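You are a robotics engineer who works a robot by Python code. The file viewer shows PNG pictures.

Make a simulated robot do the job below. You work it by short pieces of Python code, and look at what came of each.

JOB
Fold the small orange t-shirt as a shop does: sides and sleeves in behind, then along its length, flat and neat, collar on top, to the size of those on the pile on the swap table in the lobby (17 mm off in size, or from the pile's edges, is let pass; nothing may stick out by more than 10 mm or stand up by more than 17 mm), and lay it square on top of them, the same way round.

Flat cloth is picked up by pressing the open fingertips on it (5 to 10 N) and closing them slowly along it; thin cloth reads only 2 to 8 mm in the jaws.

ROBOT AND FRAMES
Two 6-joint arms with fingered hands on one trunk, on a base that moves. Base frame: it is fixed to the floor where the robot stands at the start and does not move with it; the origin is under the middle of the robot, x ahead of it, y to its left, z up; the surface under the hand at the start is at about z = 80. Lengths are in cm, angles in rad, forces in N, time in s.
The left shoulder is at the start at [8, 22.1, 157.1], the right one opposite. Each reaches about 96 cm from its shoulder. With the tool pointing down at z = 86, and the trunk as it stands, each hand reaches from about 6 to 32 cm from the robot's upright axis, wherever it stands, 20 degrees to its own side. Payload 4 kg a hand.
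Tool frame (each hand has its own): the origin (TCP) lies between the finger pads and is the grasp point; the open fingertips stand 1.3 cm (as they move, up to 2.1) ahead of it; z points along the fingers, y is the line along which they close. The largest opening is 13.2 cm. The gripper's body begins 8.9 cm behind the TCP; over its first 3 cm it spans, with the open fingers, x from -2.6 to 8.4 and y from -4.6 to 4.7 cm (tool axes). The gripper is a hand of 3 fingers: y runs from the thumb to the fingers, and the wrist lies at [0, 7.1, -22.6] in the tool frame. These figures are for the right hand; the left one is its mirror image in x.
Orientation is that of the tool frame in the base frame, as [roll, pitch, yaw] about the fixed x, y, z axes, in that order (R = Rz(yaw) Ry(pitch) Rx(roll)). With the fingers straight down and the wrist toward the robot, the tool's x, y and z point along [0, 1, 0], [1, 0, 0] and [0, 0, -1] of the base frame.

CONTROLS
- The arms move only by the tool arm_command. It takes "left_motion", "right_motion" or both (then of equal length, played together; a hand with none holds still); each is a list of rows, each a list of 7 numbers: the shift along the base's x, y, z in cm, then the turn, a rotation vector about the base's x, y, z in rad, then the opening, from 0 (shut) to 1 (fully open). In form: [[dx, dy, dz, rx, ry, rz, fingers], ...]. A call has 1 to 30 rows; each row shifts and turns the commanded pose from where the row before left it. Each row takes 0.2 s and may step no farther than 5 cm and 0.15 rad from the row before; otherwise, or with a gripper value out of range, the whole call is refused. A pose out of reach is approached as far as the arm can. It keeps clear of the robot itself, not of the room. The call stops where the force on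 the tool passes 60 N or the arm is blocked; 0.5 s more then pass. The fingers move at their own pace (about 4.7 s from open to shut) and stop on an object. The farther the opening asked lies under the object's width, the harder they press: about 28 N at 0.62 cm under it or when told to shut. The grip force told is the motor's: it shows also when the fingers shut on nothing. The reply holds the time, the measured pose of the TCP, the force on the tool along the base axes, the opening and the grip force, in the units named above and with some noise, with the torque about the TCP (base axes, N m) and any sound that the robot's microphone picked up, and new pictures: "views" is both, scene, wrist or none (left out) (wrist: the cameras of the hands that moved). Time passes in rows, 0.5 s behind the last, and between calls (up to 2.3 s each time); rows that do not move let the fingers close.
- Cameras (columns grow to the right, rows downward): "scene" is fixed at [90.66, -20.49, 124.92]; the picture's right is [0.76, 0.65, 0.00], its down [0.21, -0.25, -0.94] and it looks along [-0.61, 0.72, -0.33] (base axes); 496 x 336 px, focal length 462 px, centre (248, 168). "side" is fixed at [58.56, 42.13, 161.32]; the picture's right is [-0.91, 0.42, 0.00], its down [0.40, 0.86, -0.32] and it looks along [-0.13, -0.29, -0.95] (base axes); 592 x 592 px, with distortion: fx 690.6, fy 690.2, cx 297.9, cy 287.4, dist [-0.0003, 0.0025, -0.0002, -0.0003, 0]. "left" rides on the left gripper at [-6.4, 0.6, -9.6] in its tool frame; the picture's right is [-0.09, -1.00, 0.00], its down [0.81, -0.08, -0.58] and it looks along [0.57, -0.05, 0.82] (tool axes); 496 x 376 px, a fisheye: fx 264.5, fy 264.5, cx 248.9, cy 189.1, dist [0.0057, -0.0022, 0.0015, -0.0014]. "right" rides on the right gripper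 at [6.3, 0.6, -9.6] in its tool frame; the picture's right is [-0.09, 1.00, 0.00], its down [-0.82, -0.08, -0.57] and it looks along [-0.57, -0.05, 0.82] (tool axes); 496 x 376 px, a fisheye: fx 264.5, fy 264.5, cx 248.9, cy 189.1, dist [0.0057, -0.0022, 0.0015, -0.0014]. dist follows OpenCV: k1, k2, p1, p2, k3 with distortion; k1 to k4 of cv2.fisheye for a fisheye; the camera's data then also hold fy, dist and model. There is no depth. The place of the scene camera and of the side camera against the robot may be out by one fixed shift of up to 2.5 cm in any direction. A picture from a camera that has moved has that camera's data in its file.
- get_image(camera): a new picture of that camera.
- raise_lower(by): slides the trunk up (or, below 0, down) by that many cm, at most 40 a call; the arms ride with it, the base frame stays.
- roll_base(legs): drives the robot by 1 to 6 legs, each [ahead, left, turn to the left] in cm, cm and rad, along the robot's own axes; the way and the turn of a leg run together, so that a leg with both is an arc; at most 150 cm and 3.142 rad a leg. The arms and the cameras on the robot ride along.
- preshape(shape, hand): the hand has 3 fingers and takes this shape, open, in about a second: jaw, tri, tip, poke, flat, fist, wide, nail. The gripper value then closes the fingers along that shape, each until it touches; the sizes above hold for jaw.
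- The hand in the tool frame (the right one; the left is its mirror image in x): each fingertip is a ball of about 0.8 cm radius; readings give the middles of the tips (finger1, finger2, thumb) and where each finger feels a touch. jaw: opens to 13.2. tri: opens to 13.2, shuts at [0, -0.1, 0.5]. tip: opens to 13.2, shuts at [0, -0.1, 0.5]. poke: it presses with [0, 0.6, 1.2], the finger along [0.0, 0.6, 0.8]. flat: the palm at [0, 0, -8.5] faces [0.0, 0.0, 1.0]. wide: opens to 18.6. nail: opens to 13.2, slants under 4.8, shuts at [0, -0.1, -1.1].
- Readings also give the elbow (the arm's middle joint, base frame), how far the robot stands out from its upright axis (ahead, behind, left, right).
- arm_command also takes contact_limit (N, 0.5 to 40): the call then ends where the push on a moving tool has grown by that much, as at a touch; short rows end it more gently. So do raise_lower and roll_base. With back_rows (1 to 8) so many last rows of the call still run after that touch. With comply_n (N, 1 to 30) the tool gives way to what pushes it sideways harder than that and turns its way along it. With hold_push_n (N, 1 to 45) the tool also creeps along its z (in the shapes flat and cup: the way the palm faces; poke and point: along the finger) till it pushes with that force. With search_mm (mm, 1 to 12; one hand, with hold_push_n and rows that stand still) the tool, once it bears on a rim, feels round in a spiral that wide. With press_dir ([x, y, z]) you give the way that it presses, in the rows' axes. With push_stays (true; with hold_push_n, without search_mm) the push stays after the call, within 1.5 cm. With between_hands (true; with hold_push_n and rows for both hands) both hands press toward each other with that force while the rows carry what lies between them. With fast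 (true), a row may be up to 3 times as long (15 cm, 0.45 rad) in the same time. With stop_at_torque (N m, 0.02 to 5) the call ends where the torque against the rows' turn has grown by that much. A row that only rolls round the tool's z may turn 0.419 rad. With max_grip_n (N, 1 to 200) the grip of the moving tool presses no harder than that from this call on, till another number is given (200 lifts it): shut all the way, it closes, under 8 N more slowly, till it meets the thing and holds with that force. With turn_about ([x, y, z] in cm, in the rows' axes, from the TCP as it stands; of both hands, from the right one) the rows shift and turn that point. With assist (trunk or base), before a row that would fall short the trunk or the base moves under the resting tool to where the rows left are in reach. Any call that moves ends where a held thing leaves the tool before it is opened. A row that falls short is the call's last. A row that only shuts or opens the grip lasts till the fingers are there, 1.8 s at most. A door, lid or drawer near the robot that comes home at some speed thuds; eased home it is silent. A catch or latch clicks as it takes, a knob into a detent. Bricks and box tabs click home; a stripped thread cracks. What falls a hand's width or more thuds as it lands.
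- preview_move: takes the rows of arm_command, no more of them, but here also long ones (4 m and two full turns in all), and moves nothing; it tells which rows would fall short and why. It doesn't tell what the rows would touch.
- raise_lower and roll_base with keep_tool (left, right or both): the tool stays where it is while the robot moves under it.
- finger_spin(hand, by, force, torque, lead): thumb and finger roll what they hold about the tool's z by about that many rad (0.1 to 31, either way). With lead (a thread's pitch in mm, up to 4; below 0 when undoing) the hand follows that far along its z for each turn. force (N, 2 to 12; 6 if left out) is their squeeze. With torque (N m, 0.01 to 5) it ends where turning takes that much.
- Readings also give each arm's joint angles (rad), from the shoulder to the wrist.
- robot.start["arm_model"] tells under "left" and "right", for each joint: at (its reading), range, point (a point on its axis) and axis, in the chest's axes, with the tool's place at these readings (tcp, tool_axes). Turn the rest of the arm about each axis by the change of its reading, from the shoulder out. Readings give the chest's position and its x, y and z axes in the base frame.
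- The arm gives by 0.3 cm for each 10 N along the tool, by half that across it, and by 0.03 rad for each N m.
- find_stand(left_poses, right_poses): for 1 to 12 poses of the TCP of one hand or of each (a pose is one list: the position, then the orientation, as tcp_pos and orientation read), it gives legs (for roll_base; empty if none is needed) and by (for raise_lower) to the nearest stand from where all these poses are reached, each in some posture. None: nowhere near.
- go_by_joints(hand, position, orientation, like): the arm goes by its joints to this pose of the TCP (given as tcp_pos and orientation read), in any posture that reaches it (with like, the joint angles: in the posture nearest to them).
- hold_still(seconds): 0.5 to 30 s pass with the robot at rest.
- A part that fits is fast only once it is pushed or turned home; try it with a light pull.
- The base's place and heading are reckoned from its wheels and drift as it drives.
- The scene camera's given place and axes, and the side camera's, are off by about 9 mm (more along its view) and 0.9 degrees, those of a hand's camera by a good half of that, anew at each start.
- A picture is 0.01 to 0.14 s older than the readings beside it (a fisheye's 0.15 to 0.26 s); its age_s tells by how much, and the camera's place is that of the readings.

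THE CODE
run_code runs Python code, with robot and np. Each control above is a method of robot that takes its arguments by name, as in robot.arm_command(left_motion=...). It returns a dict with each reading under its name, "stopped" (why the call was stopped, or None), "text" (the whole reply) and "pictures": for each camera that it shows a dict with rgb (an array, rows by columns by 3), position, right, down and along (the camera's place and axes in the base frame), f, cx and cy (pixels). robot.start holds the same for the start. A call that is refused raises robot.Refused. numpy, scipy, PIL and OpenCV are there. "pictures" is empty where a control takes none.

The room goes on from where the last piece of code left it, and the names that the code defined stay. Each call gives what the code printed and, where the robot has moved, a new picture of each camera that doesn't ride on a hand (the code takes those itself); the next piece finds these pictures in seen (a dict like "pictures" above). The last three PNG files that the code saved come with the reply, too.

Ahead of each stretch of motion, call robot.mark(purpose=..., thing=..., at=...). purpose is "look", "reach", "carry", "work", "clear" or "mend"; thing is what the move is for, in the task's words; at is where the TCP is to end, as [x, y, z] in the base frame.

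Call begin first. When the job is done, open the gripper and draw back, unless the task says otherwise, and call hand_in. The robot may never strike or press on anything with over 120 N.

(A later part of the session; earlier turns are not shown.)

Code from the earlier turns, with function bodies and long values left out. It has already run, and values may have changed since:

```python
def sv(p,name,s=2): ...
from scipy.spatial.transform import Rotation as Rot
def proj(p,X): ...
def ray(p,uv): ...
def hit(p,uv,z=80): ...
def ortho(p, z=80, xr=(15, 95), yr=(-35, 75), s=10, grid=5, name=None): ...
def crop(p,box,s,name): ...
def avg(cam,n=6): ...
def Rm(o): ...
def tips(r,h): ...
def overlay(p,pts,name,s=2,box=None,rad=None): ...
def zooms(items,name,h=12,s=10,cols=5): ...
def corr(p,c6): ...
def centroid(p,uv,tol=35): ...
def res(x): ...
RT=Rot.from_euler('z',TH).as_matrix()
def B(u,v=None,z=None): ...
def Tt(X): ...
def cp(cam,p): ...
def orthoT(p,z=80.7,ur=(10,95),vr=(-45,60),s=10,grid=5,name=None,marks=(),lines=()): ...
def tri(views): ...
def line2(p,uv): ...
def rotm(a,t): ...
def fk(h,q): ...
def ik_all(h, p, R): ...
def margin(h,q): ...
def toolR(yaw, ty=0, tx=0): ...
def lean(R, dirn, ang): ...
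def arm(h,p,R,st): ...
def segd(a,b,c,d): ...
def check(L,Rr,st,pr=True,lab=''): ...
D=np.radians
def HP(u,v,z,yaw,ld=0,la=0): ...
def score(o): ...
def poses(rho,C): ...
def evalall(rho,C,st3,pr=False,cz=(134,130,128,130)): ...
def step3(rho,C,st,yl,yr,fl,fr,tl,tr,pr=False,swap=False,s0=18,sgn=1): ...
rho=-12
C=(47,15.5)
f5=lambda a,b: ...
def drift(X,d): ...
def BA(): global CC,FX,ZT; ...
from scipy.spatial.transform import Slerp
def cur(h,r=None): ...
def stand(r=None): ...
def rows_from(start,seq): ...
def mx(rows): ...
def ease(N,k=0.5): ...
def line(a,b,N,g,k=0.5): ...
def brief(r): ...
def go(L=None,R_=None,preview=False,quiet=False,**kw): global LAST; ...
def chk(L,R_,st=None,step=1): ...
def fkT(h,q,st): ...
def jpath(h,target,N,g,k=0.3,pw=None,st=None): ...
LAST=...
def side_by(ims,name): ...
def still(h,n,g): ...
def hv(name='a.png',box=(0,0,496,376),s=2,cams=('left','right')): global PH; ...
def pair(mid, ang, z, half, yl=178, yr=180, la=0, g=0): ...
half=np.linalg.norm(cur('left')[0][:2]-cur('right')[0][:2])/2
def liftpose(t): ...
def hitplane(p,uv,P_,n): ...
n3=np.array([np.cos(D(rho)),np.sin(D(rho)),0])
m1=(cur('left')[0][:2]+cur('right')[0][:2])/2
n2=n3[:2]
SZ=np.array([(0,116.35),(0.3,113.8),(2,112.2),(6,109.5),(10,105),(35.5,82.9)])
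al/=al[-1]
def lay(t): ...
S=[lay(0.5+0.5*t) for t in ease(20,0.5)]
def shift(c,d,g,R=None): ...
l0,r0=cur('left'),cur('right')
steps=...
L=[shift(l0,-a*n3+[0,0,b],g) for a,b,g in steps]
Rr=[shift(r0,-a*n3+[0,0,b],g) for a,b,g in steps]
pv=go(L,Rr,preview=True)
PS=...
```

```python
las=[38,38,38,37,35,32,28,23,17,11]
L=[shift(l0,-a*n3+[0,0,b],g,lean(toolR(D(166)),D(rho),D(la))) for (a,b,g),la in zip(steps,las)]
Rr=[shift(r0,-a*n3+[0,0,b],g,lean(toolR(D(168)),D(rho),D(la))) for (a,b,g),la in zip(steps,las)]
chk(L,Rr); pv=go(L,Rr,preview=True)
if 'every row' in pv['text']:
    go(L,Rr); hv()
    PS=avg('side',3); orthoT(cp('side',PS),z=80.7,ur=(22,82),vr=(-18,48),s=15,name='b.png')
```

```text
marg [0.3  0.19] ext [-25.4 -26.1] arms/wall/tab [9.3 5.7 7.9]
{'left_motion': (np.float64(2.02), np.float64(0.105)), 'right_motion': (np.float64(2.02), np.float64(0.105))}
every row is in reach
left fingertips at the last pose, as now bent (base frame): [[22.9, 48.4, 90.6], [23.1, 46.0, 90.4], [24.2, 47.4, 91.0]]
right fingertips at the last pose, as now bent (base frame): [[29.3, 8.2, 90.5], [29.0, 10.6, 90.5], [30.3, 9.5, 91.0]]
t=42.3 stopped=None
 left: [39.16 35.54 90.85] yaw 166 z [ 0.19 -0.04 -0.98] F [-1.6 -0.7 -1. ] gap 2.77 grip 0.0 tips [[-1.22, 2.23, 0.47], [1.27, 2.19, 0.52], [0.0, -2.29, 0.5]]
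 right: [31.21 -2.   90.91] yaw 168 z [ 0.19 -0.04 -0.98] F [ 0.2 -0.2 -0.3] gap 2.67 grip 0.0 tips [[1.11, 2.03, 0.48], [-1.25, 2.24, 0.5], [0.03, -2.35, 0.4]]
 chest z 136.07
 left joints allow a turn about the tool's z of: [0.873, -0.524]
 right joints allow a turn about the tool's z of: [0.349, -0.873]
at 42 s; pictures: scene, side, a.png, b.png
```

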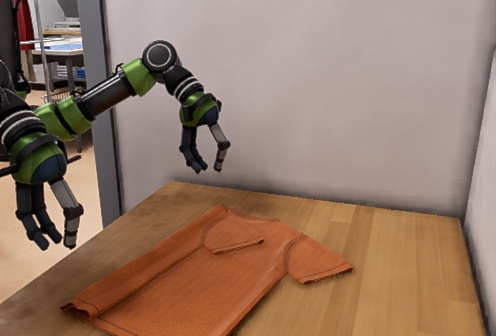

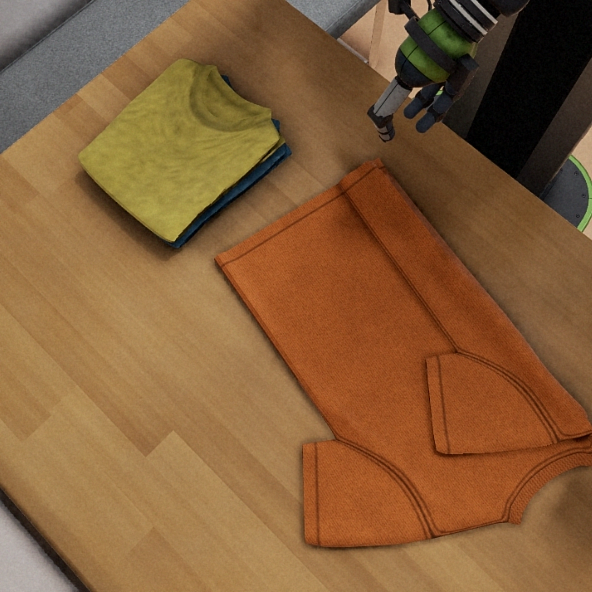

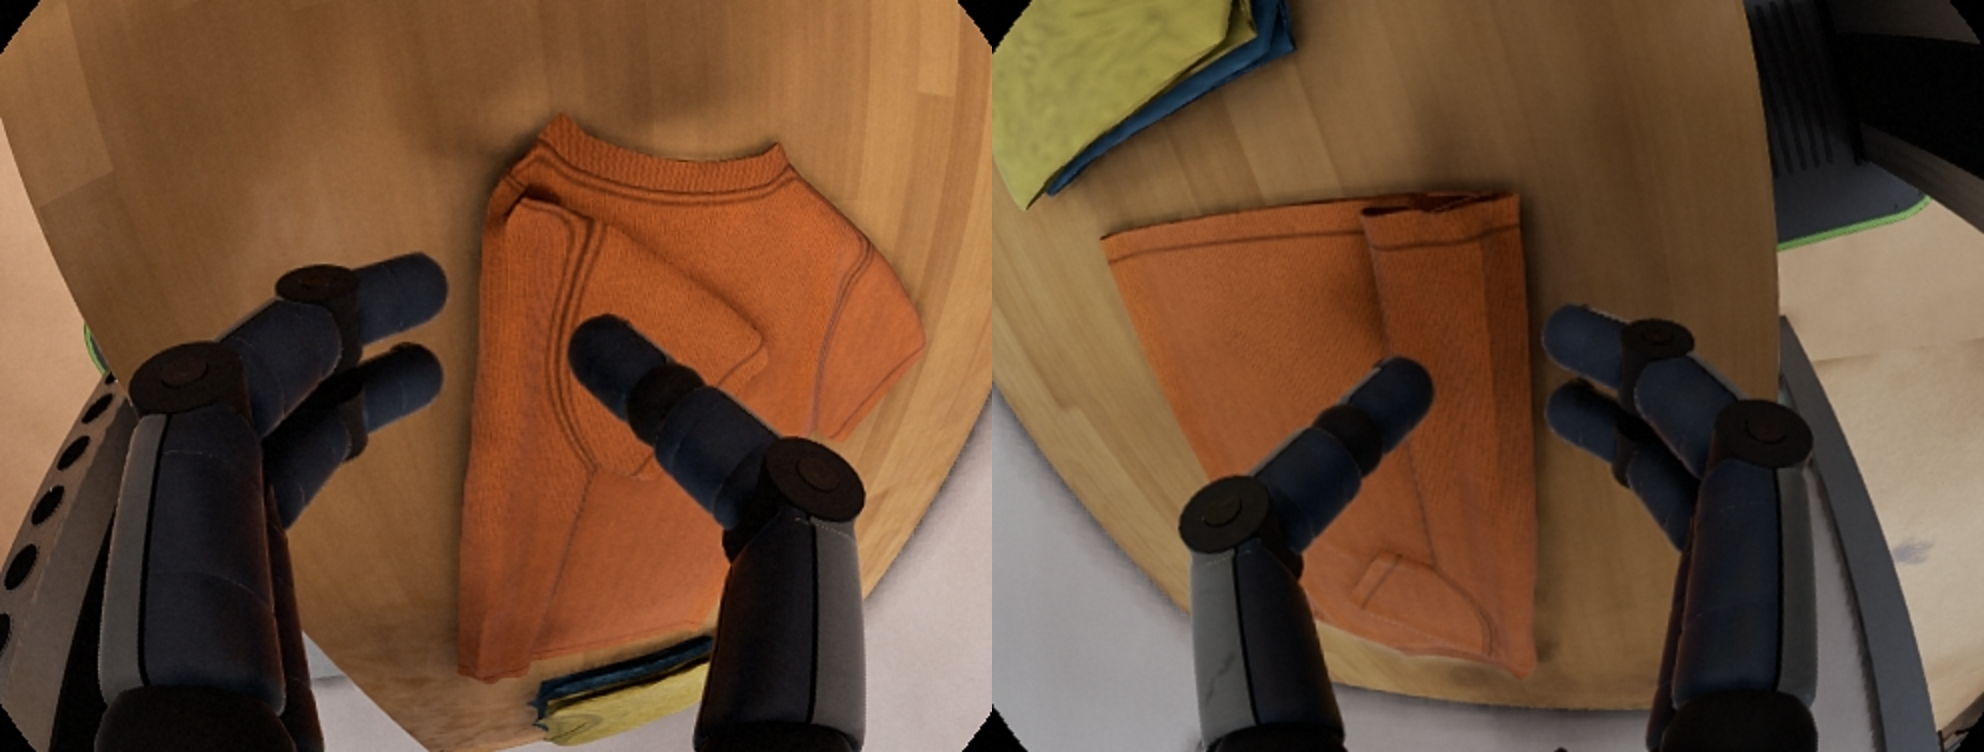

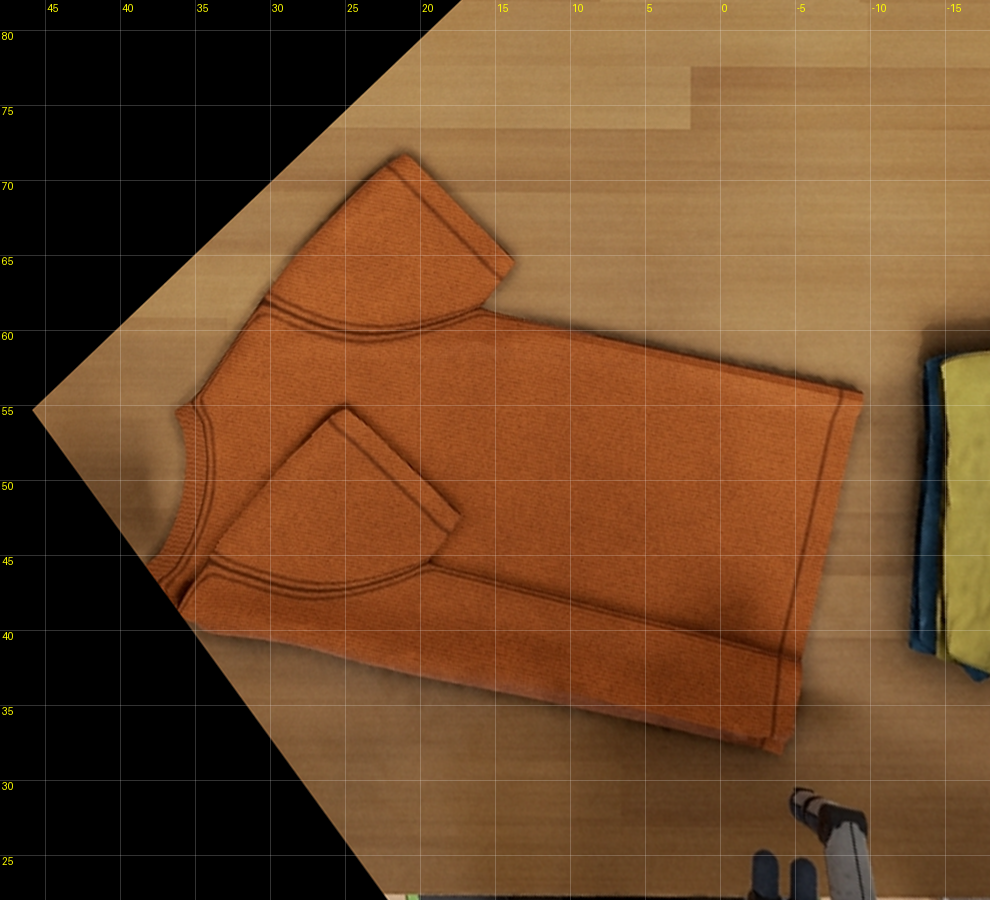

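```python
RS=rotm([0,0,1],D(rho)); C3=np.array([C[0],C[1],0.])
def S2T(n,s,z): return C3+RS@np.array([n,s,z],float)
def T2S(X): return RS.T@(np.array(X,float)-C3)
def orthoS(p,z=80.7,nr=(-14,30),sr=(-26,26),s=20,grid=2,name=None,marks=(),lines=()):
    global RT
    q=dict(p); old=RT; q['position']=p['position']-old@C3; RT=old@RS
    try: I=orthoT(q,z,nr,sr,s,grid,name,marks,lines)
    finally: RT=old
    return I
orthoS(cp('side',PS),z=80.6,name='a.png')
side_by([orthoS(cp('left',PH['left']),z=80.8,nr=(-13,19),sr=(6,26),s=25,grid=1),orthoS(cp('right',PH['right']),z=80.8,nr=(-13,19),sr=(-26,-6),s=25,grid=1)],'b.png')
pc=avg('scene',4); crop(pc,(50,190,370,336),4,'c.png')
```

```text
at 42 s; pictures: a.png, b.png, c.png
```

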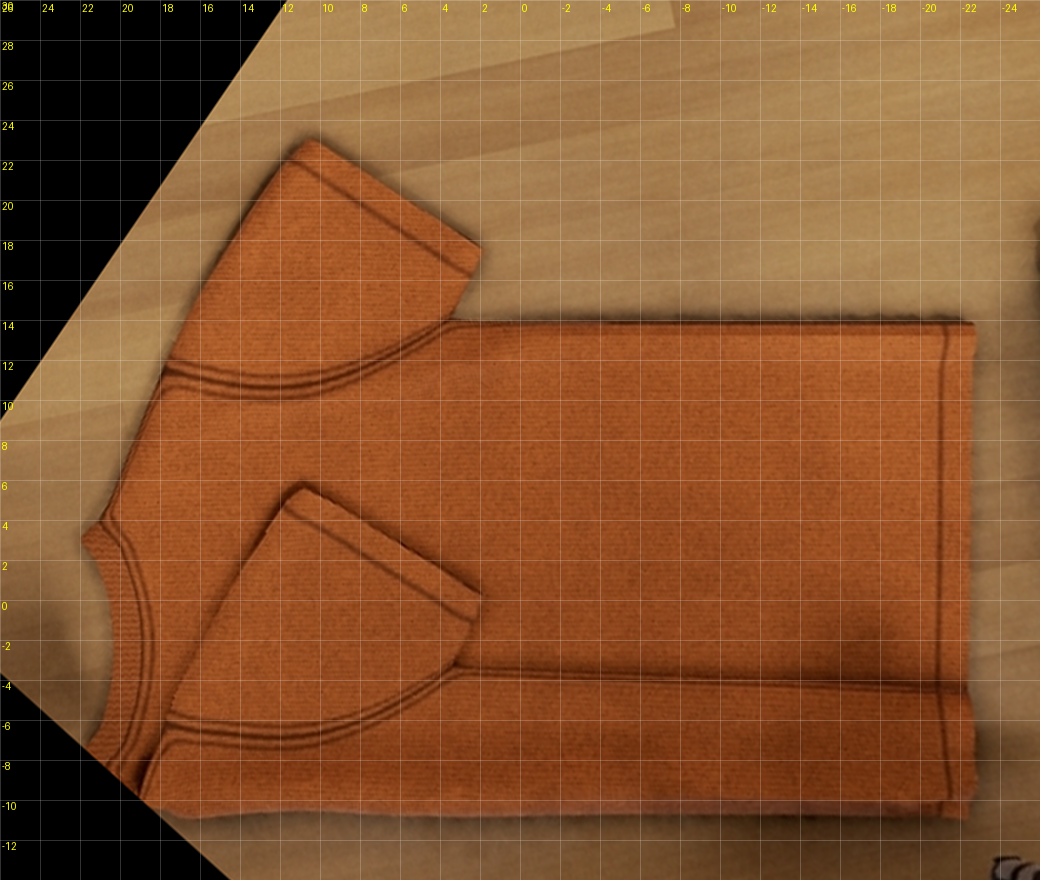

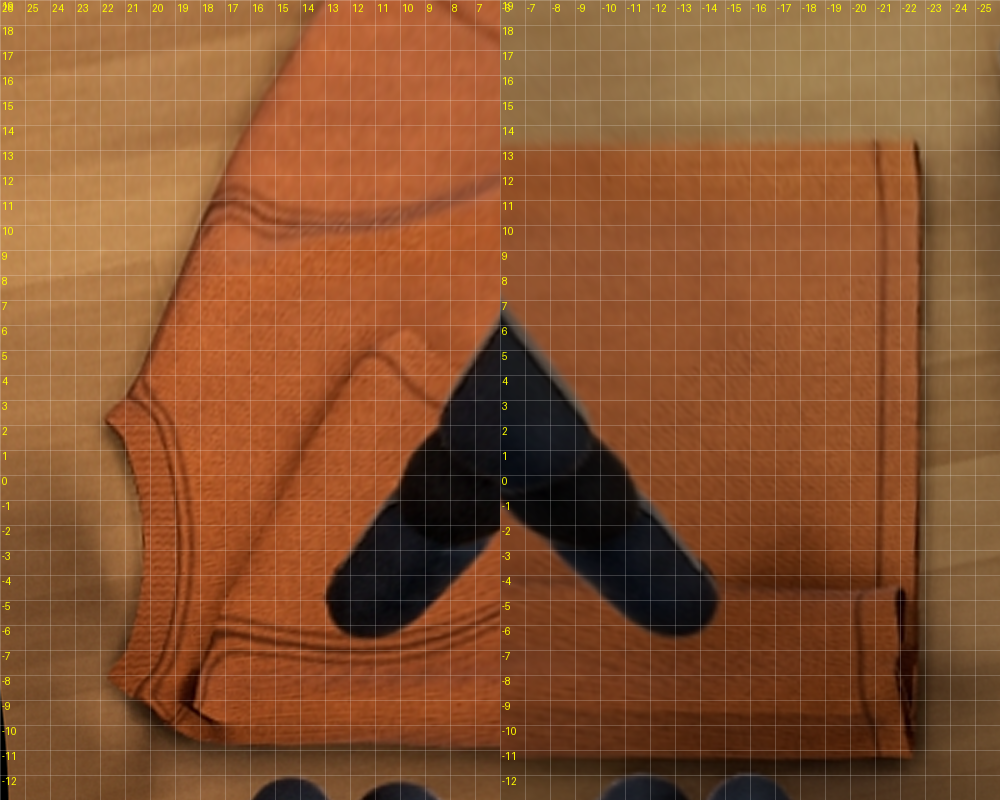

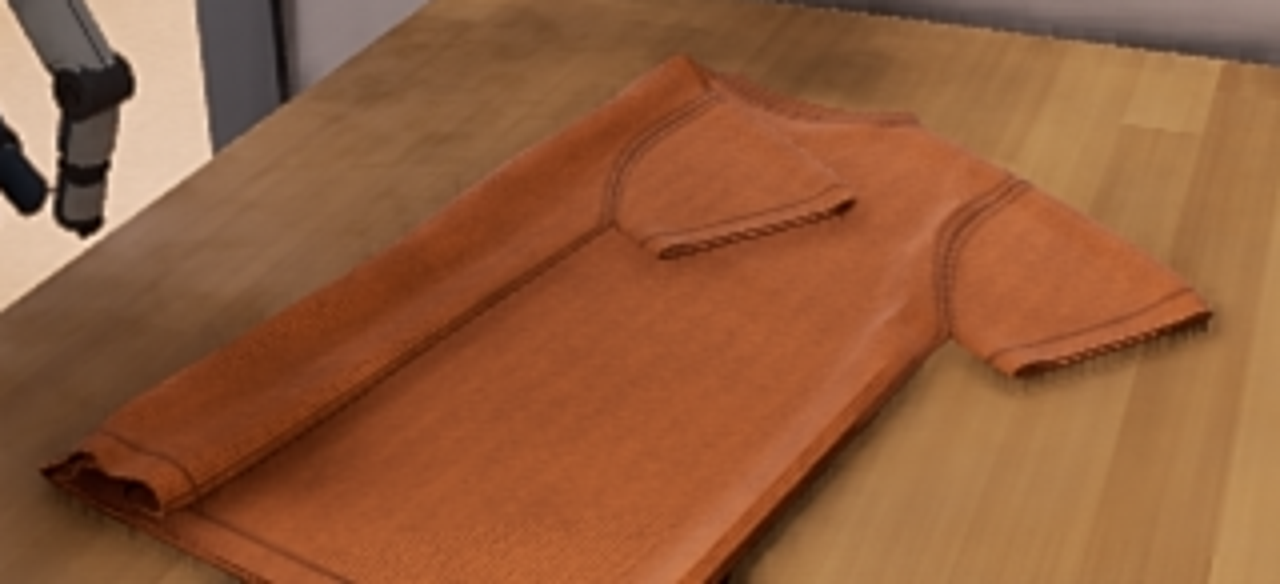

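```python
def SP(n,s,z,yaw=180,ld=0,la=0): 
    return (S2T(n,s,z),lean(toolR(D(yaw+rho)),D(ld+rho),D(la)))
def curve(a,b,N,g,zb=0,k=0.6,pz=2.5):
    # level first, down at the end
    sl=Slerp([0,1],Rot.from_matrix([a[1],b[1]])); out=[]
    for t in ease(N,k):
        w=1-(1-t)**1.6; p=a[0]+(b[0]-a[0])*w; p[2]=a[0][2]+(b[0][2]-a[0][2])*t**pz+zb*np.sin(np.pi*t)
        out.append((p,sl(min(w,1)).as_matrix(),g))
    return out
robot.mark(purpose='reach',thing='orange t-shirt, far sleeve end and far hem corner',at=list(B(S2T(19.85,10.2,82))))
L=curve(cur('left'),SP(19.85,10.2,83.6),16,0.205); Rr=curve(cur('right'),SP(11.75,-20.4,83.6),16,0.205)
chk(L,Rr); pv=go(L,Rr,preview=True)
if 'every row' in pv['text']:
    go(L,Rr); hv()
    tl=[T2S(Tt(t))[:2] for t in tips(LAST,'left')]; tr=[T2S(Tt(t))[:2] for t in tips(LAST,'right')]; print(np.round(tl,1),np.round(tr,1))
    side_by([orthoS(cp('left',PH['left']),z=80.5,nr=(8,28),sr=(2,20),s=30,grid=1,marks=tl),orthoS(cp('right',PH['right']),z=80.5,nr=(0,20),sr=(-27,-9),s=30,grid=1,marks=tr)],'b.png')
```

```text
marg [0.11 0.19] ext [ -7.7 -22.1] arms/wall/tab [16.6  7.3 11.5]
{'left_motion': (np.float64(3.26), np.float64(0.019)), 'right_motion': (np.float64(2.36), np.float64(0.02))}
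every row is in reach
left fingertips at the last pose, as now bent (base frame): [[53.8, 45.5, 83.1], [54.2, 43.2, 83.1], [58.4, 45.1, 83.2]]
right fingertips at the last pose, as now bent (base frame): [[51.1, 11.7, 83.1], [50.6, 14.1, 83.1], [55.2, 13.6, 83.2]]
t=46.0 stopped=None
 left: [68.62 21.31 83.62] yaw 168 z [ 0. -0. -1.] F [-1.  -0.7 -0.2] gap 2.77 grip 0.1 tips [[-1.22, 2.23, 0.47], [1.27, 2.19, 0.52], [0.0, -2.29, 0.5]]
 right: [54.2  -6.88 83.58] yaw 168 z [ 0.  0. -1.] F [-0.1  0.3  0. ] gap 2.67 grip 0.1 tips [[1.11, 2.03, 0.48], [-1.25, 2.24, 0.5], [0.03, -2.35, 0.4]]
 chest z 136.07
 left joints allow a turn about the tool's z of: [1.571, 0.0]
 right joints allow a turn about the tool's z of: [1.222, -0.349]
[[17.7 11.4]
 [17.7  8.9]
 [22.2 10.2]] [[  9.7 -21.5]
 [  9.5 -19.1]
 [ 14.  -20.4]]
at 46 s; pictures: scene, side, a.png, b.png
```

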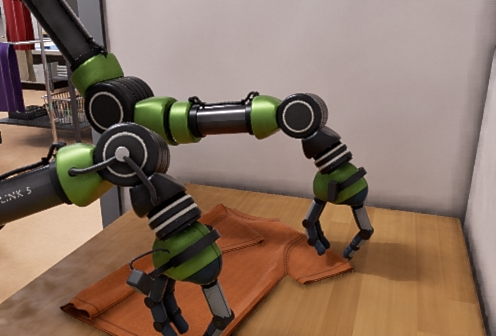

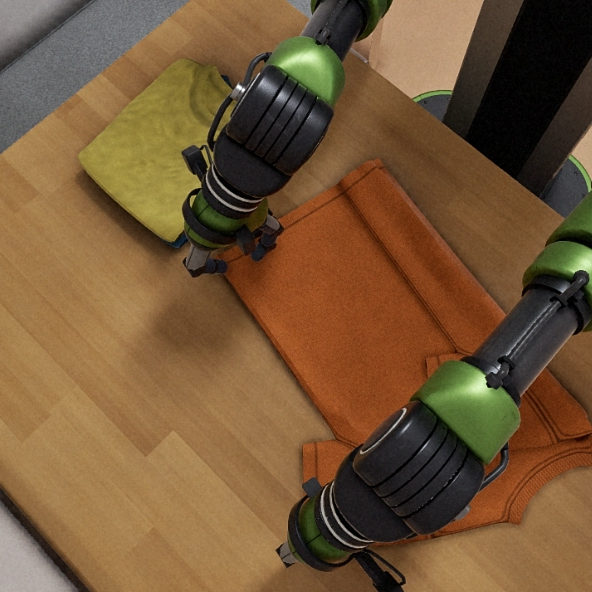

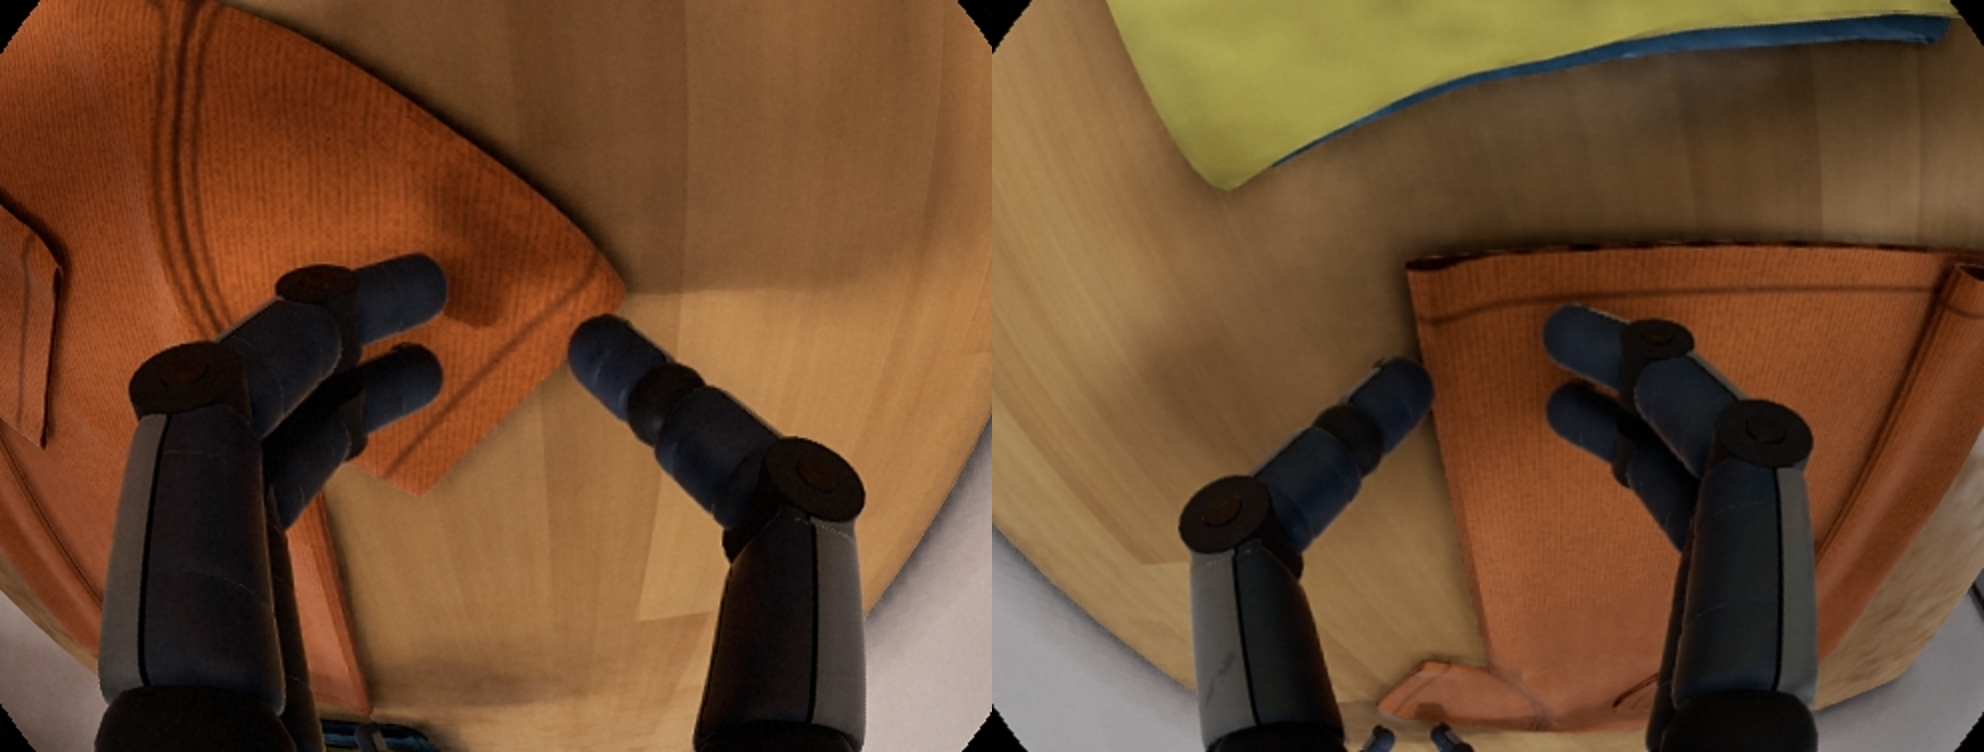

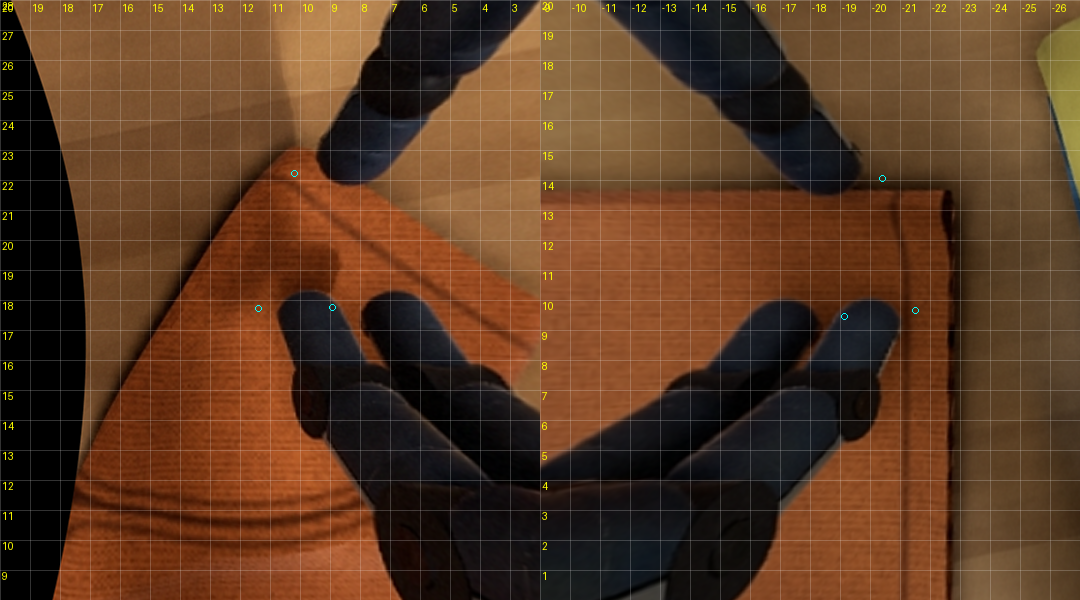

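```python
go(line(cur('left'),SP(19.85,10.2,82.0),3,0.205),line(cur('right'),SP(11.45,-20.4,82.0),3,0.205),quiet=True)
go(still('left',5,0.205),still('right',5,0.205),hold_push_n=7)
def pinch(dl,dr,g0,n=7,f=7):
    gs=np.linspace(g0,0,n+1)[1:]; out=[]
    for h,d in(('left',dl),('right',dr)):
        if d is None: out.append(None); continue
        c=cur(h); seq=[shift(c,np.array(d)*min(1,(i+1)/n),g) for i,g in enumerate(gs)]; out.append(seq+[seq[-1]]*2)
    return go(out[0],out[1],hold_push_n=f)
pinch(-1.4*n3,-1.4*n3,0.205); hv(box=(110,60,390,300),s=3)
```

```text
t=48.8 stopped=None
 left: [68.58 21.33 81.62] yaw 168 z [ 0.01  0.01 -1.  ] F [-2.8 -0.5  9.4] gap 2.46 grip 0.0 tips [[-1.16, 2.15, 0.59], [1.25, 2.08, 0.6], [0.02, -2.16, 0.41]]
 right: [53.91 -6.85 81.47] yaw 168 z [-0.  0. -1.] F [-1.2 -0.8  9.2] gap 2.65 grip 0.1 tips [[1.11, 2.03, 0.48], [-1.16, 2.08, 0.45], [-0.01, -2.17, 0.41]]
 chest z 136.08
 left_mean force: [-1.55, -1.35, 5.08]
 right_mean force: [-0.61, -0.38, 5.31]
 left joints allow a turn about the tool's z of: [1.396, 0.0]
 right joints allow a turn about the tool's z of: [1.222, -0.349]
t=50.8 stopped=None
 left: [67.31 21.61 81.24] yaw 168 z [ 0.01  0.01 -1.  ] F [ 1.7 -1.3  7.6] gap 1.07 grip 28.7 tips [[-1.23, 0.66, 0.28], [1.28, 0.64, 0.23], [-0.01, -0.33, -0.05]]
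 right: [52.66 -6.53 81.16] yaw 168 z [-0. -0. -1.] F [ 2.4 -0.7  7.5] gap 1.15 grip 27.4 tips [[1.16, 0.69, 0.19], [-1.24, 0.59, 0.15], [-0.06, -0.36, -0.15]]
 chest z 136.08
 left_mean force: [1.78, -0.52, 7.53]
 right_mean force: [2.34, 0.32, 7.34]
 left joints allow a turn about the tool's z of: [1.571, 0.0]
 right joints allow a turn about the tool's z of: [1.222, -0.349]
at 52 s; pictures: scene, side, a.png
```

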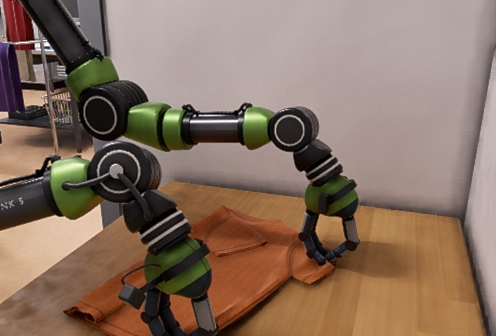

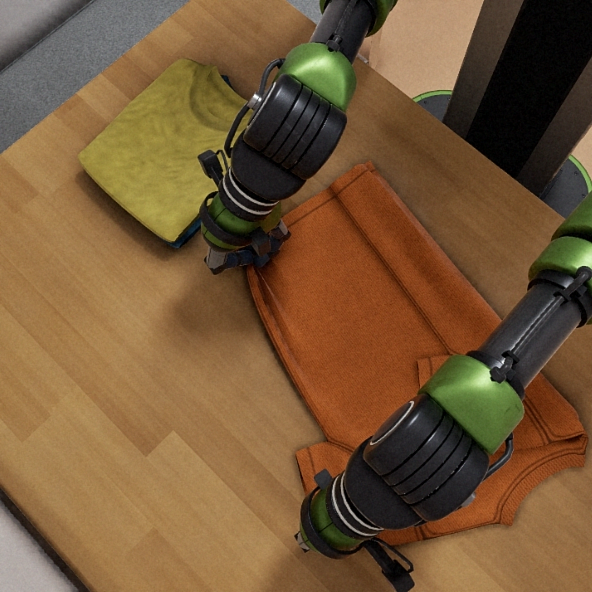

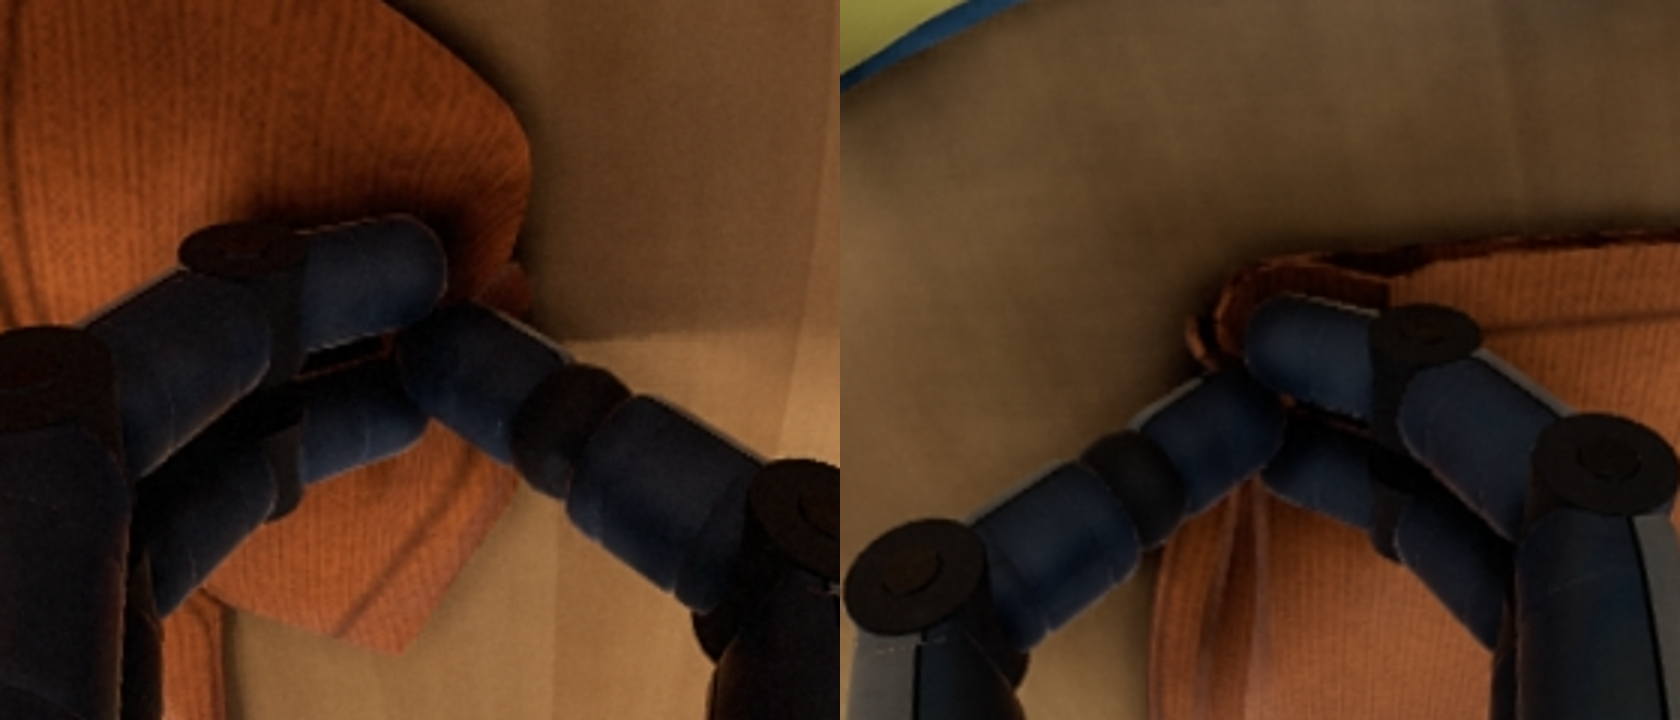

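```python
robot.mark(purpose='work',thing='orange t-shirt: fold the second side and sleeve in',at=list(B(S2T(-3,10.2,83.8))))
PS=avg('side',3); orthoS(cp('side',PS),z=80.6,name='b.png')
l0=T2S(cur('left')[0]); r0=T2S(cur('right')[0]); print(l0,r0)
def arc2(t,nl=-2.2,nr_=6.0,zl=84.0,zr=83.3,hl=9.0,hr=2.6):
    a=np.pi*t; w=(1-np.cos(a))/2; la=38*w
    return (SP(l0[0]+(nl-l0[0])*w,l0[1],l0[2]+(zl-l0[2])*w+hl*np.sin(a),180,0,la)+(0,),
            SP(r0[0]+(nr_-r0[0])*w,r0[1],r0[2]+(zr-r0[2])*w+hr*np.sin(a),180,0,la)+(0,))
S=[arc2(0.25*t) for t in ease(8,0.6)]; L=[s[0] for s in S]; Rr=[s[1] for s in S]
chk(L,Rr); go(L,Rr); hv()
```

```text
[18.5928412  10.20126592 81.24      ] [ 10.11548897 -20.37224711  81.16      ]
marg [0.11 0.51] ext [ -8.  -21.7] arms/wall/tab [17.6 18.9  9.2]
t=53.6 stopped=None
 left: [64.13 22.29 87.57] yaw 168 z [ 0.08 -0.02 -1.  ] F [-0.8 -0.9 -1.2] gap 0.76 grip 27.5 tips [[-1.27, 0.71, 0.25], [1.24, 0.73, 0.32], [-0.03, -0.45, 0.03]]
 right: [51.97 -6.41 82.95] yaw 168 z [ 0.09 -0.02 -1.  ] F [ 0.2 -0.1 -0.4] gap 1.01 grip 28.0 tips [[1.16, 0.69, 0.19], [-1.24, 0.59, 0.15], [0.03, -0.45, -0.08]]
 chest z 136.07
 left joints allow a turn about the tool's z of: [1.92, 0.0]
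 right joints allow a turn about the tool's z of: [1.222, -0.349]
at 54 s; pictures: scene, side, b.png, a.png
```

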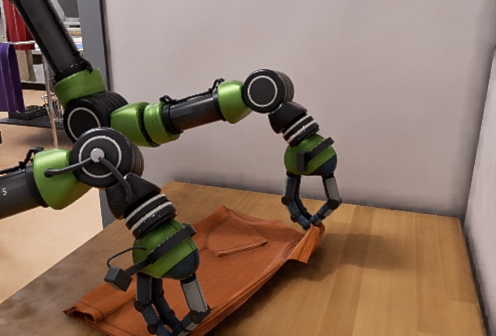

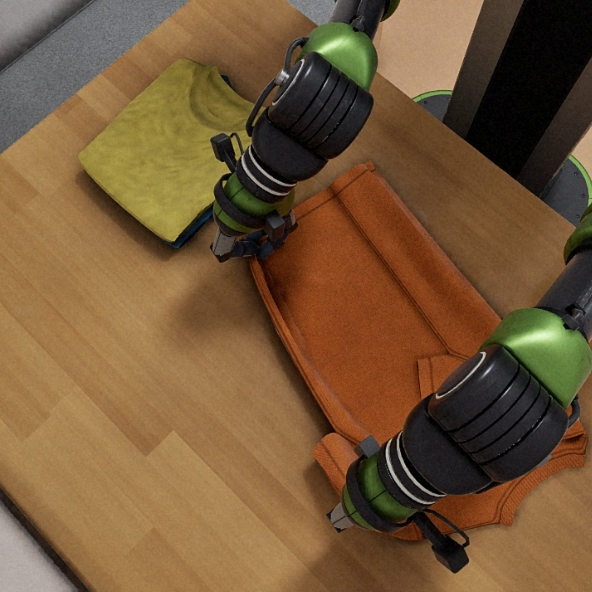

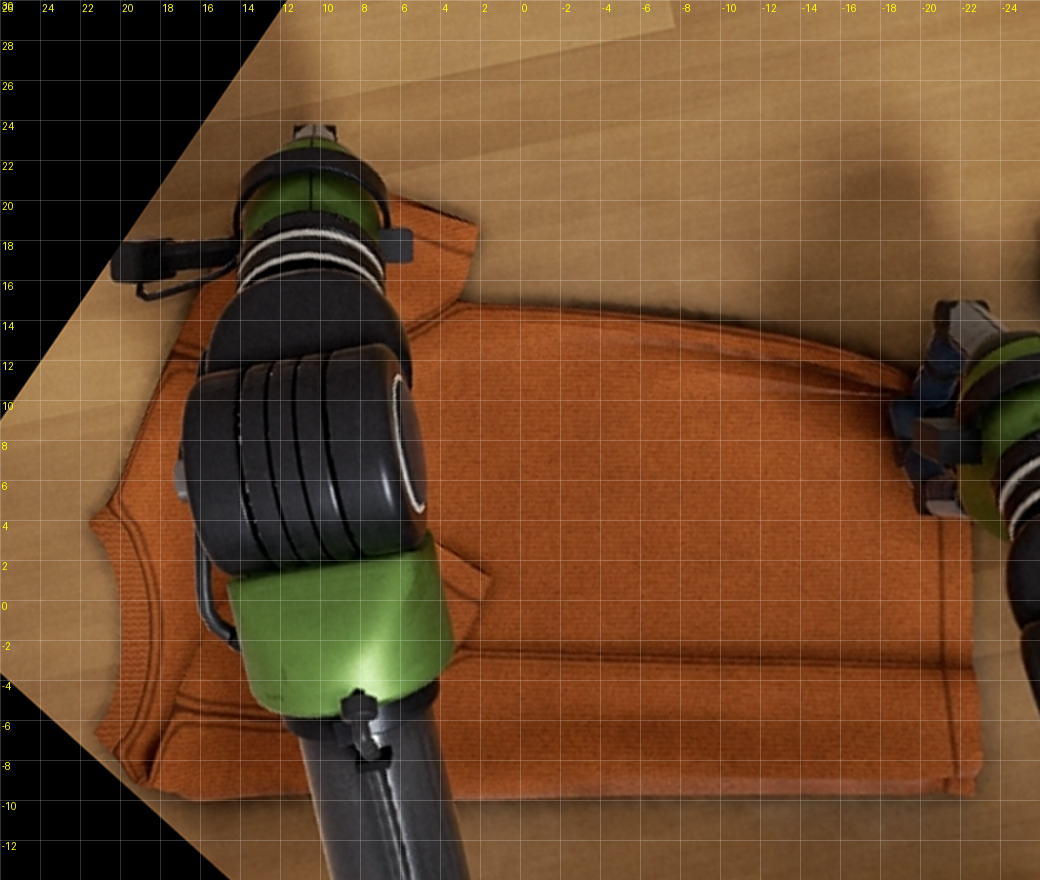

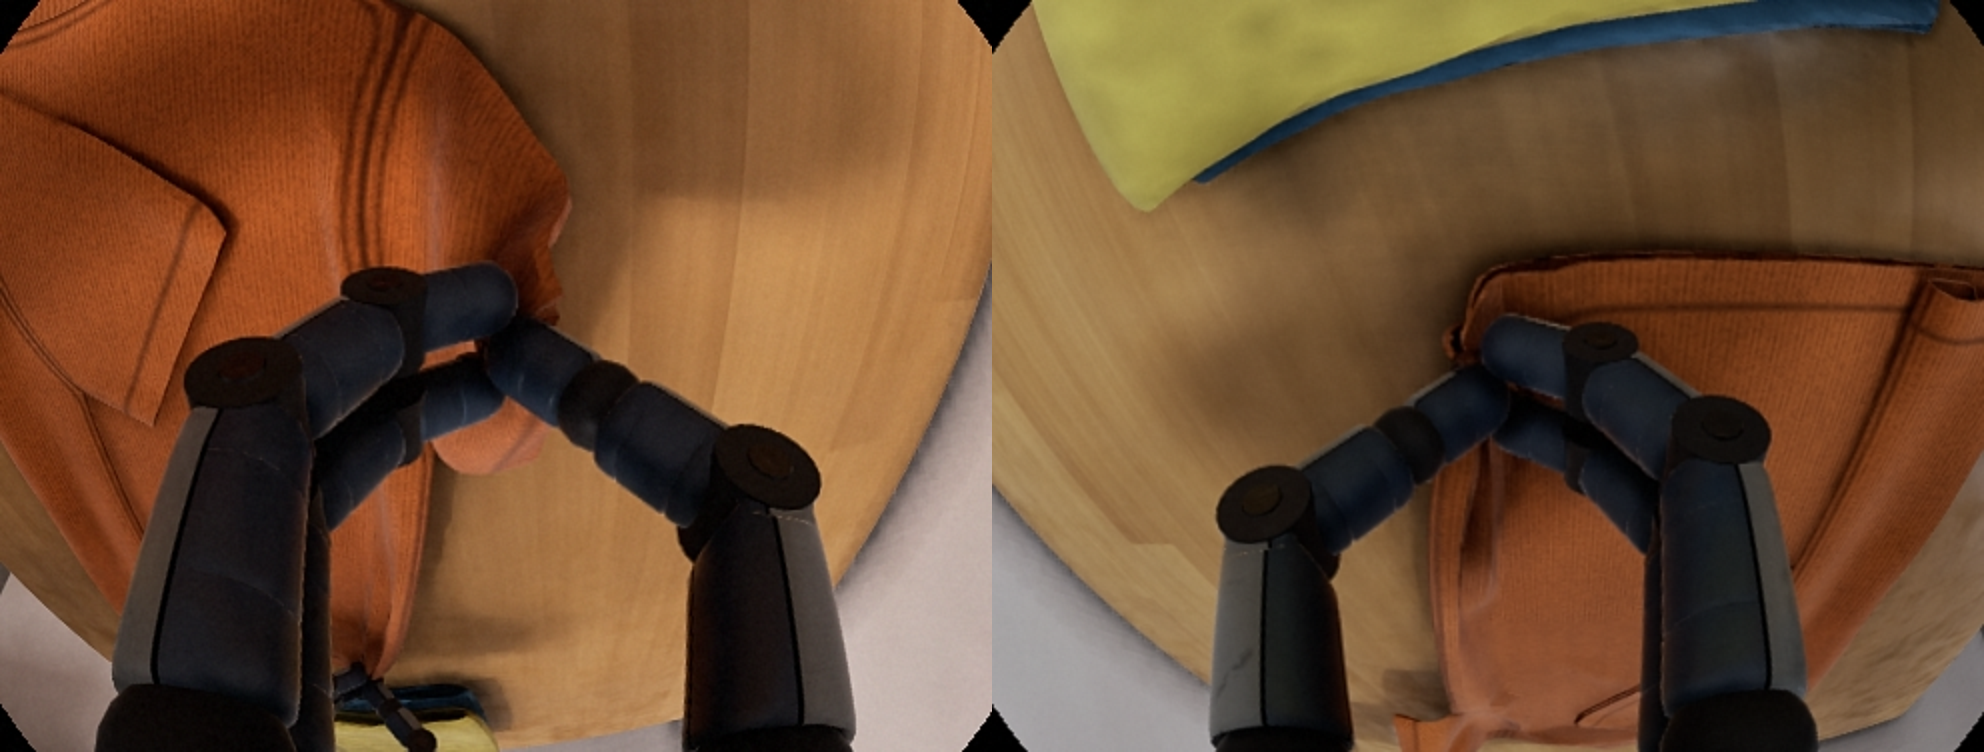

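```python
S=[arc2(0.25+0.55*t,nl=-2.8,nr_=5.8) for t in ease(14,0.5)]; L=[s[0] for s in S]; Rr=[s[1] for s in S]
chk(L,Rr); go(L,Rr); hv()
PS=avg('side',3); orthoS(cp('side',PS),z=81,name='b.png')
```

```text
marg [0.11 0.56] ext [-16.2 -24.6] arms/wall/tab [18.  15.5 10.2]
t=57.4 stopped=None
 left: [48.35 25.64 89.08] yaw 168 z [ 0.55 -0.11 -0.83] F [-1.3 -1.2 -1.4] gap 0.73 grip 28.5 tips [[-1.27, 0.71, 0.25], [1.24, 0.73, 0.32], [-0.03, -0.45, 0.03]]
 right: [48.83 -5.63 84.62] yaw 168 z [ 0.55 -0.12 -0.83] F [ 1.8 -0.5  0.1] gap 0.63 grip 28.5 tips [[1.19, 0.62, 0.3], [-1.24, 0.59, 0.33], [0.02, -0.26, -0.15]]
 chest z 136.07
 left joints allow a turn about the tool's z of: [1.92, -0.175]
 right joints allow a turn about the tool's z of: [1.571, -0.698]
at 60 s; pictures: scene, side, a.png, b.png
```

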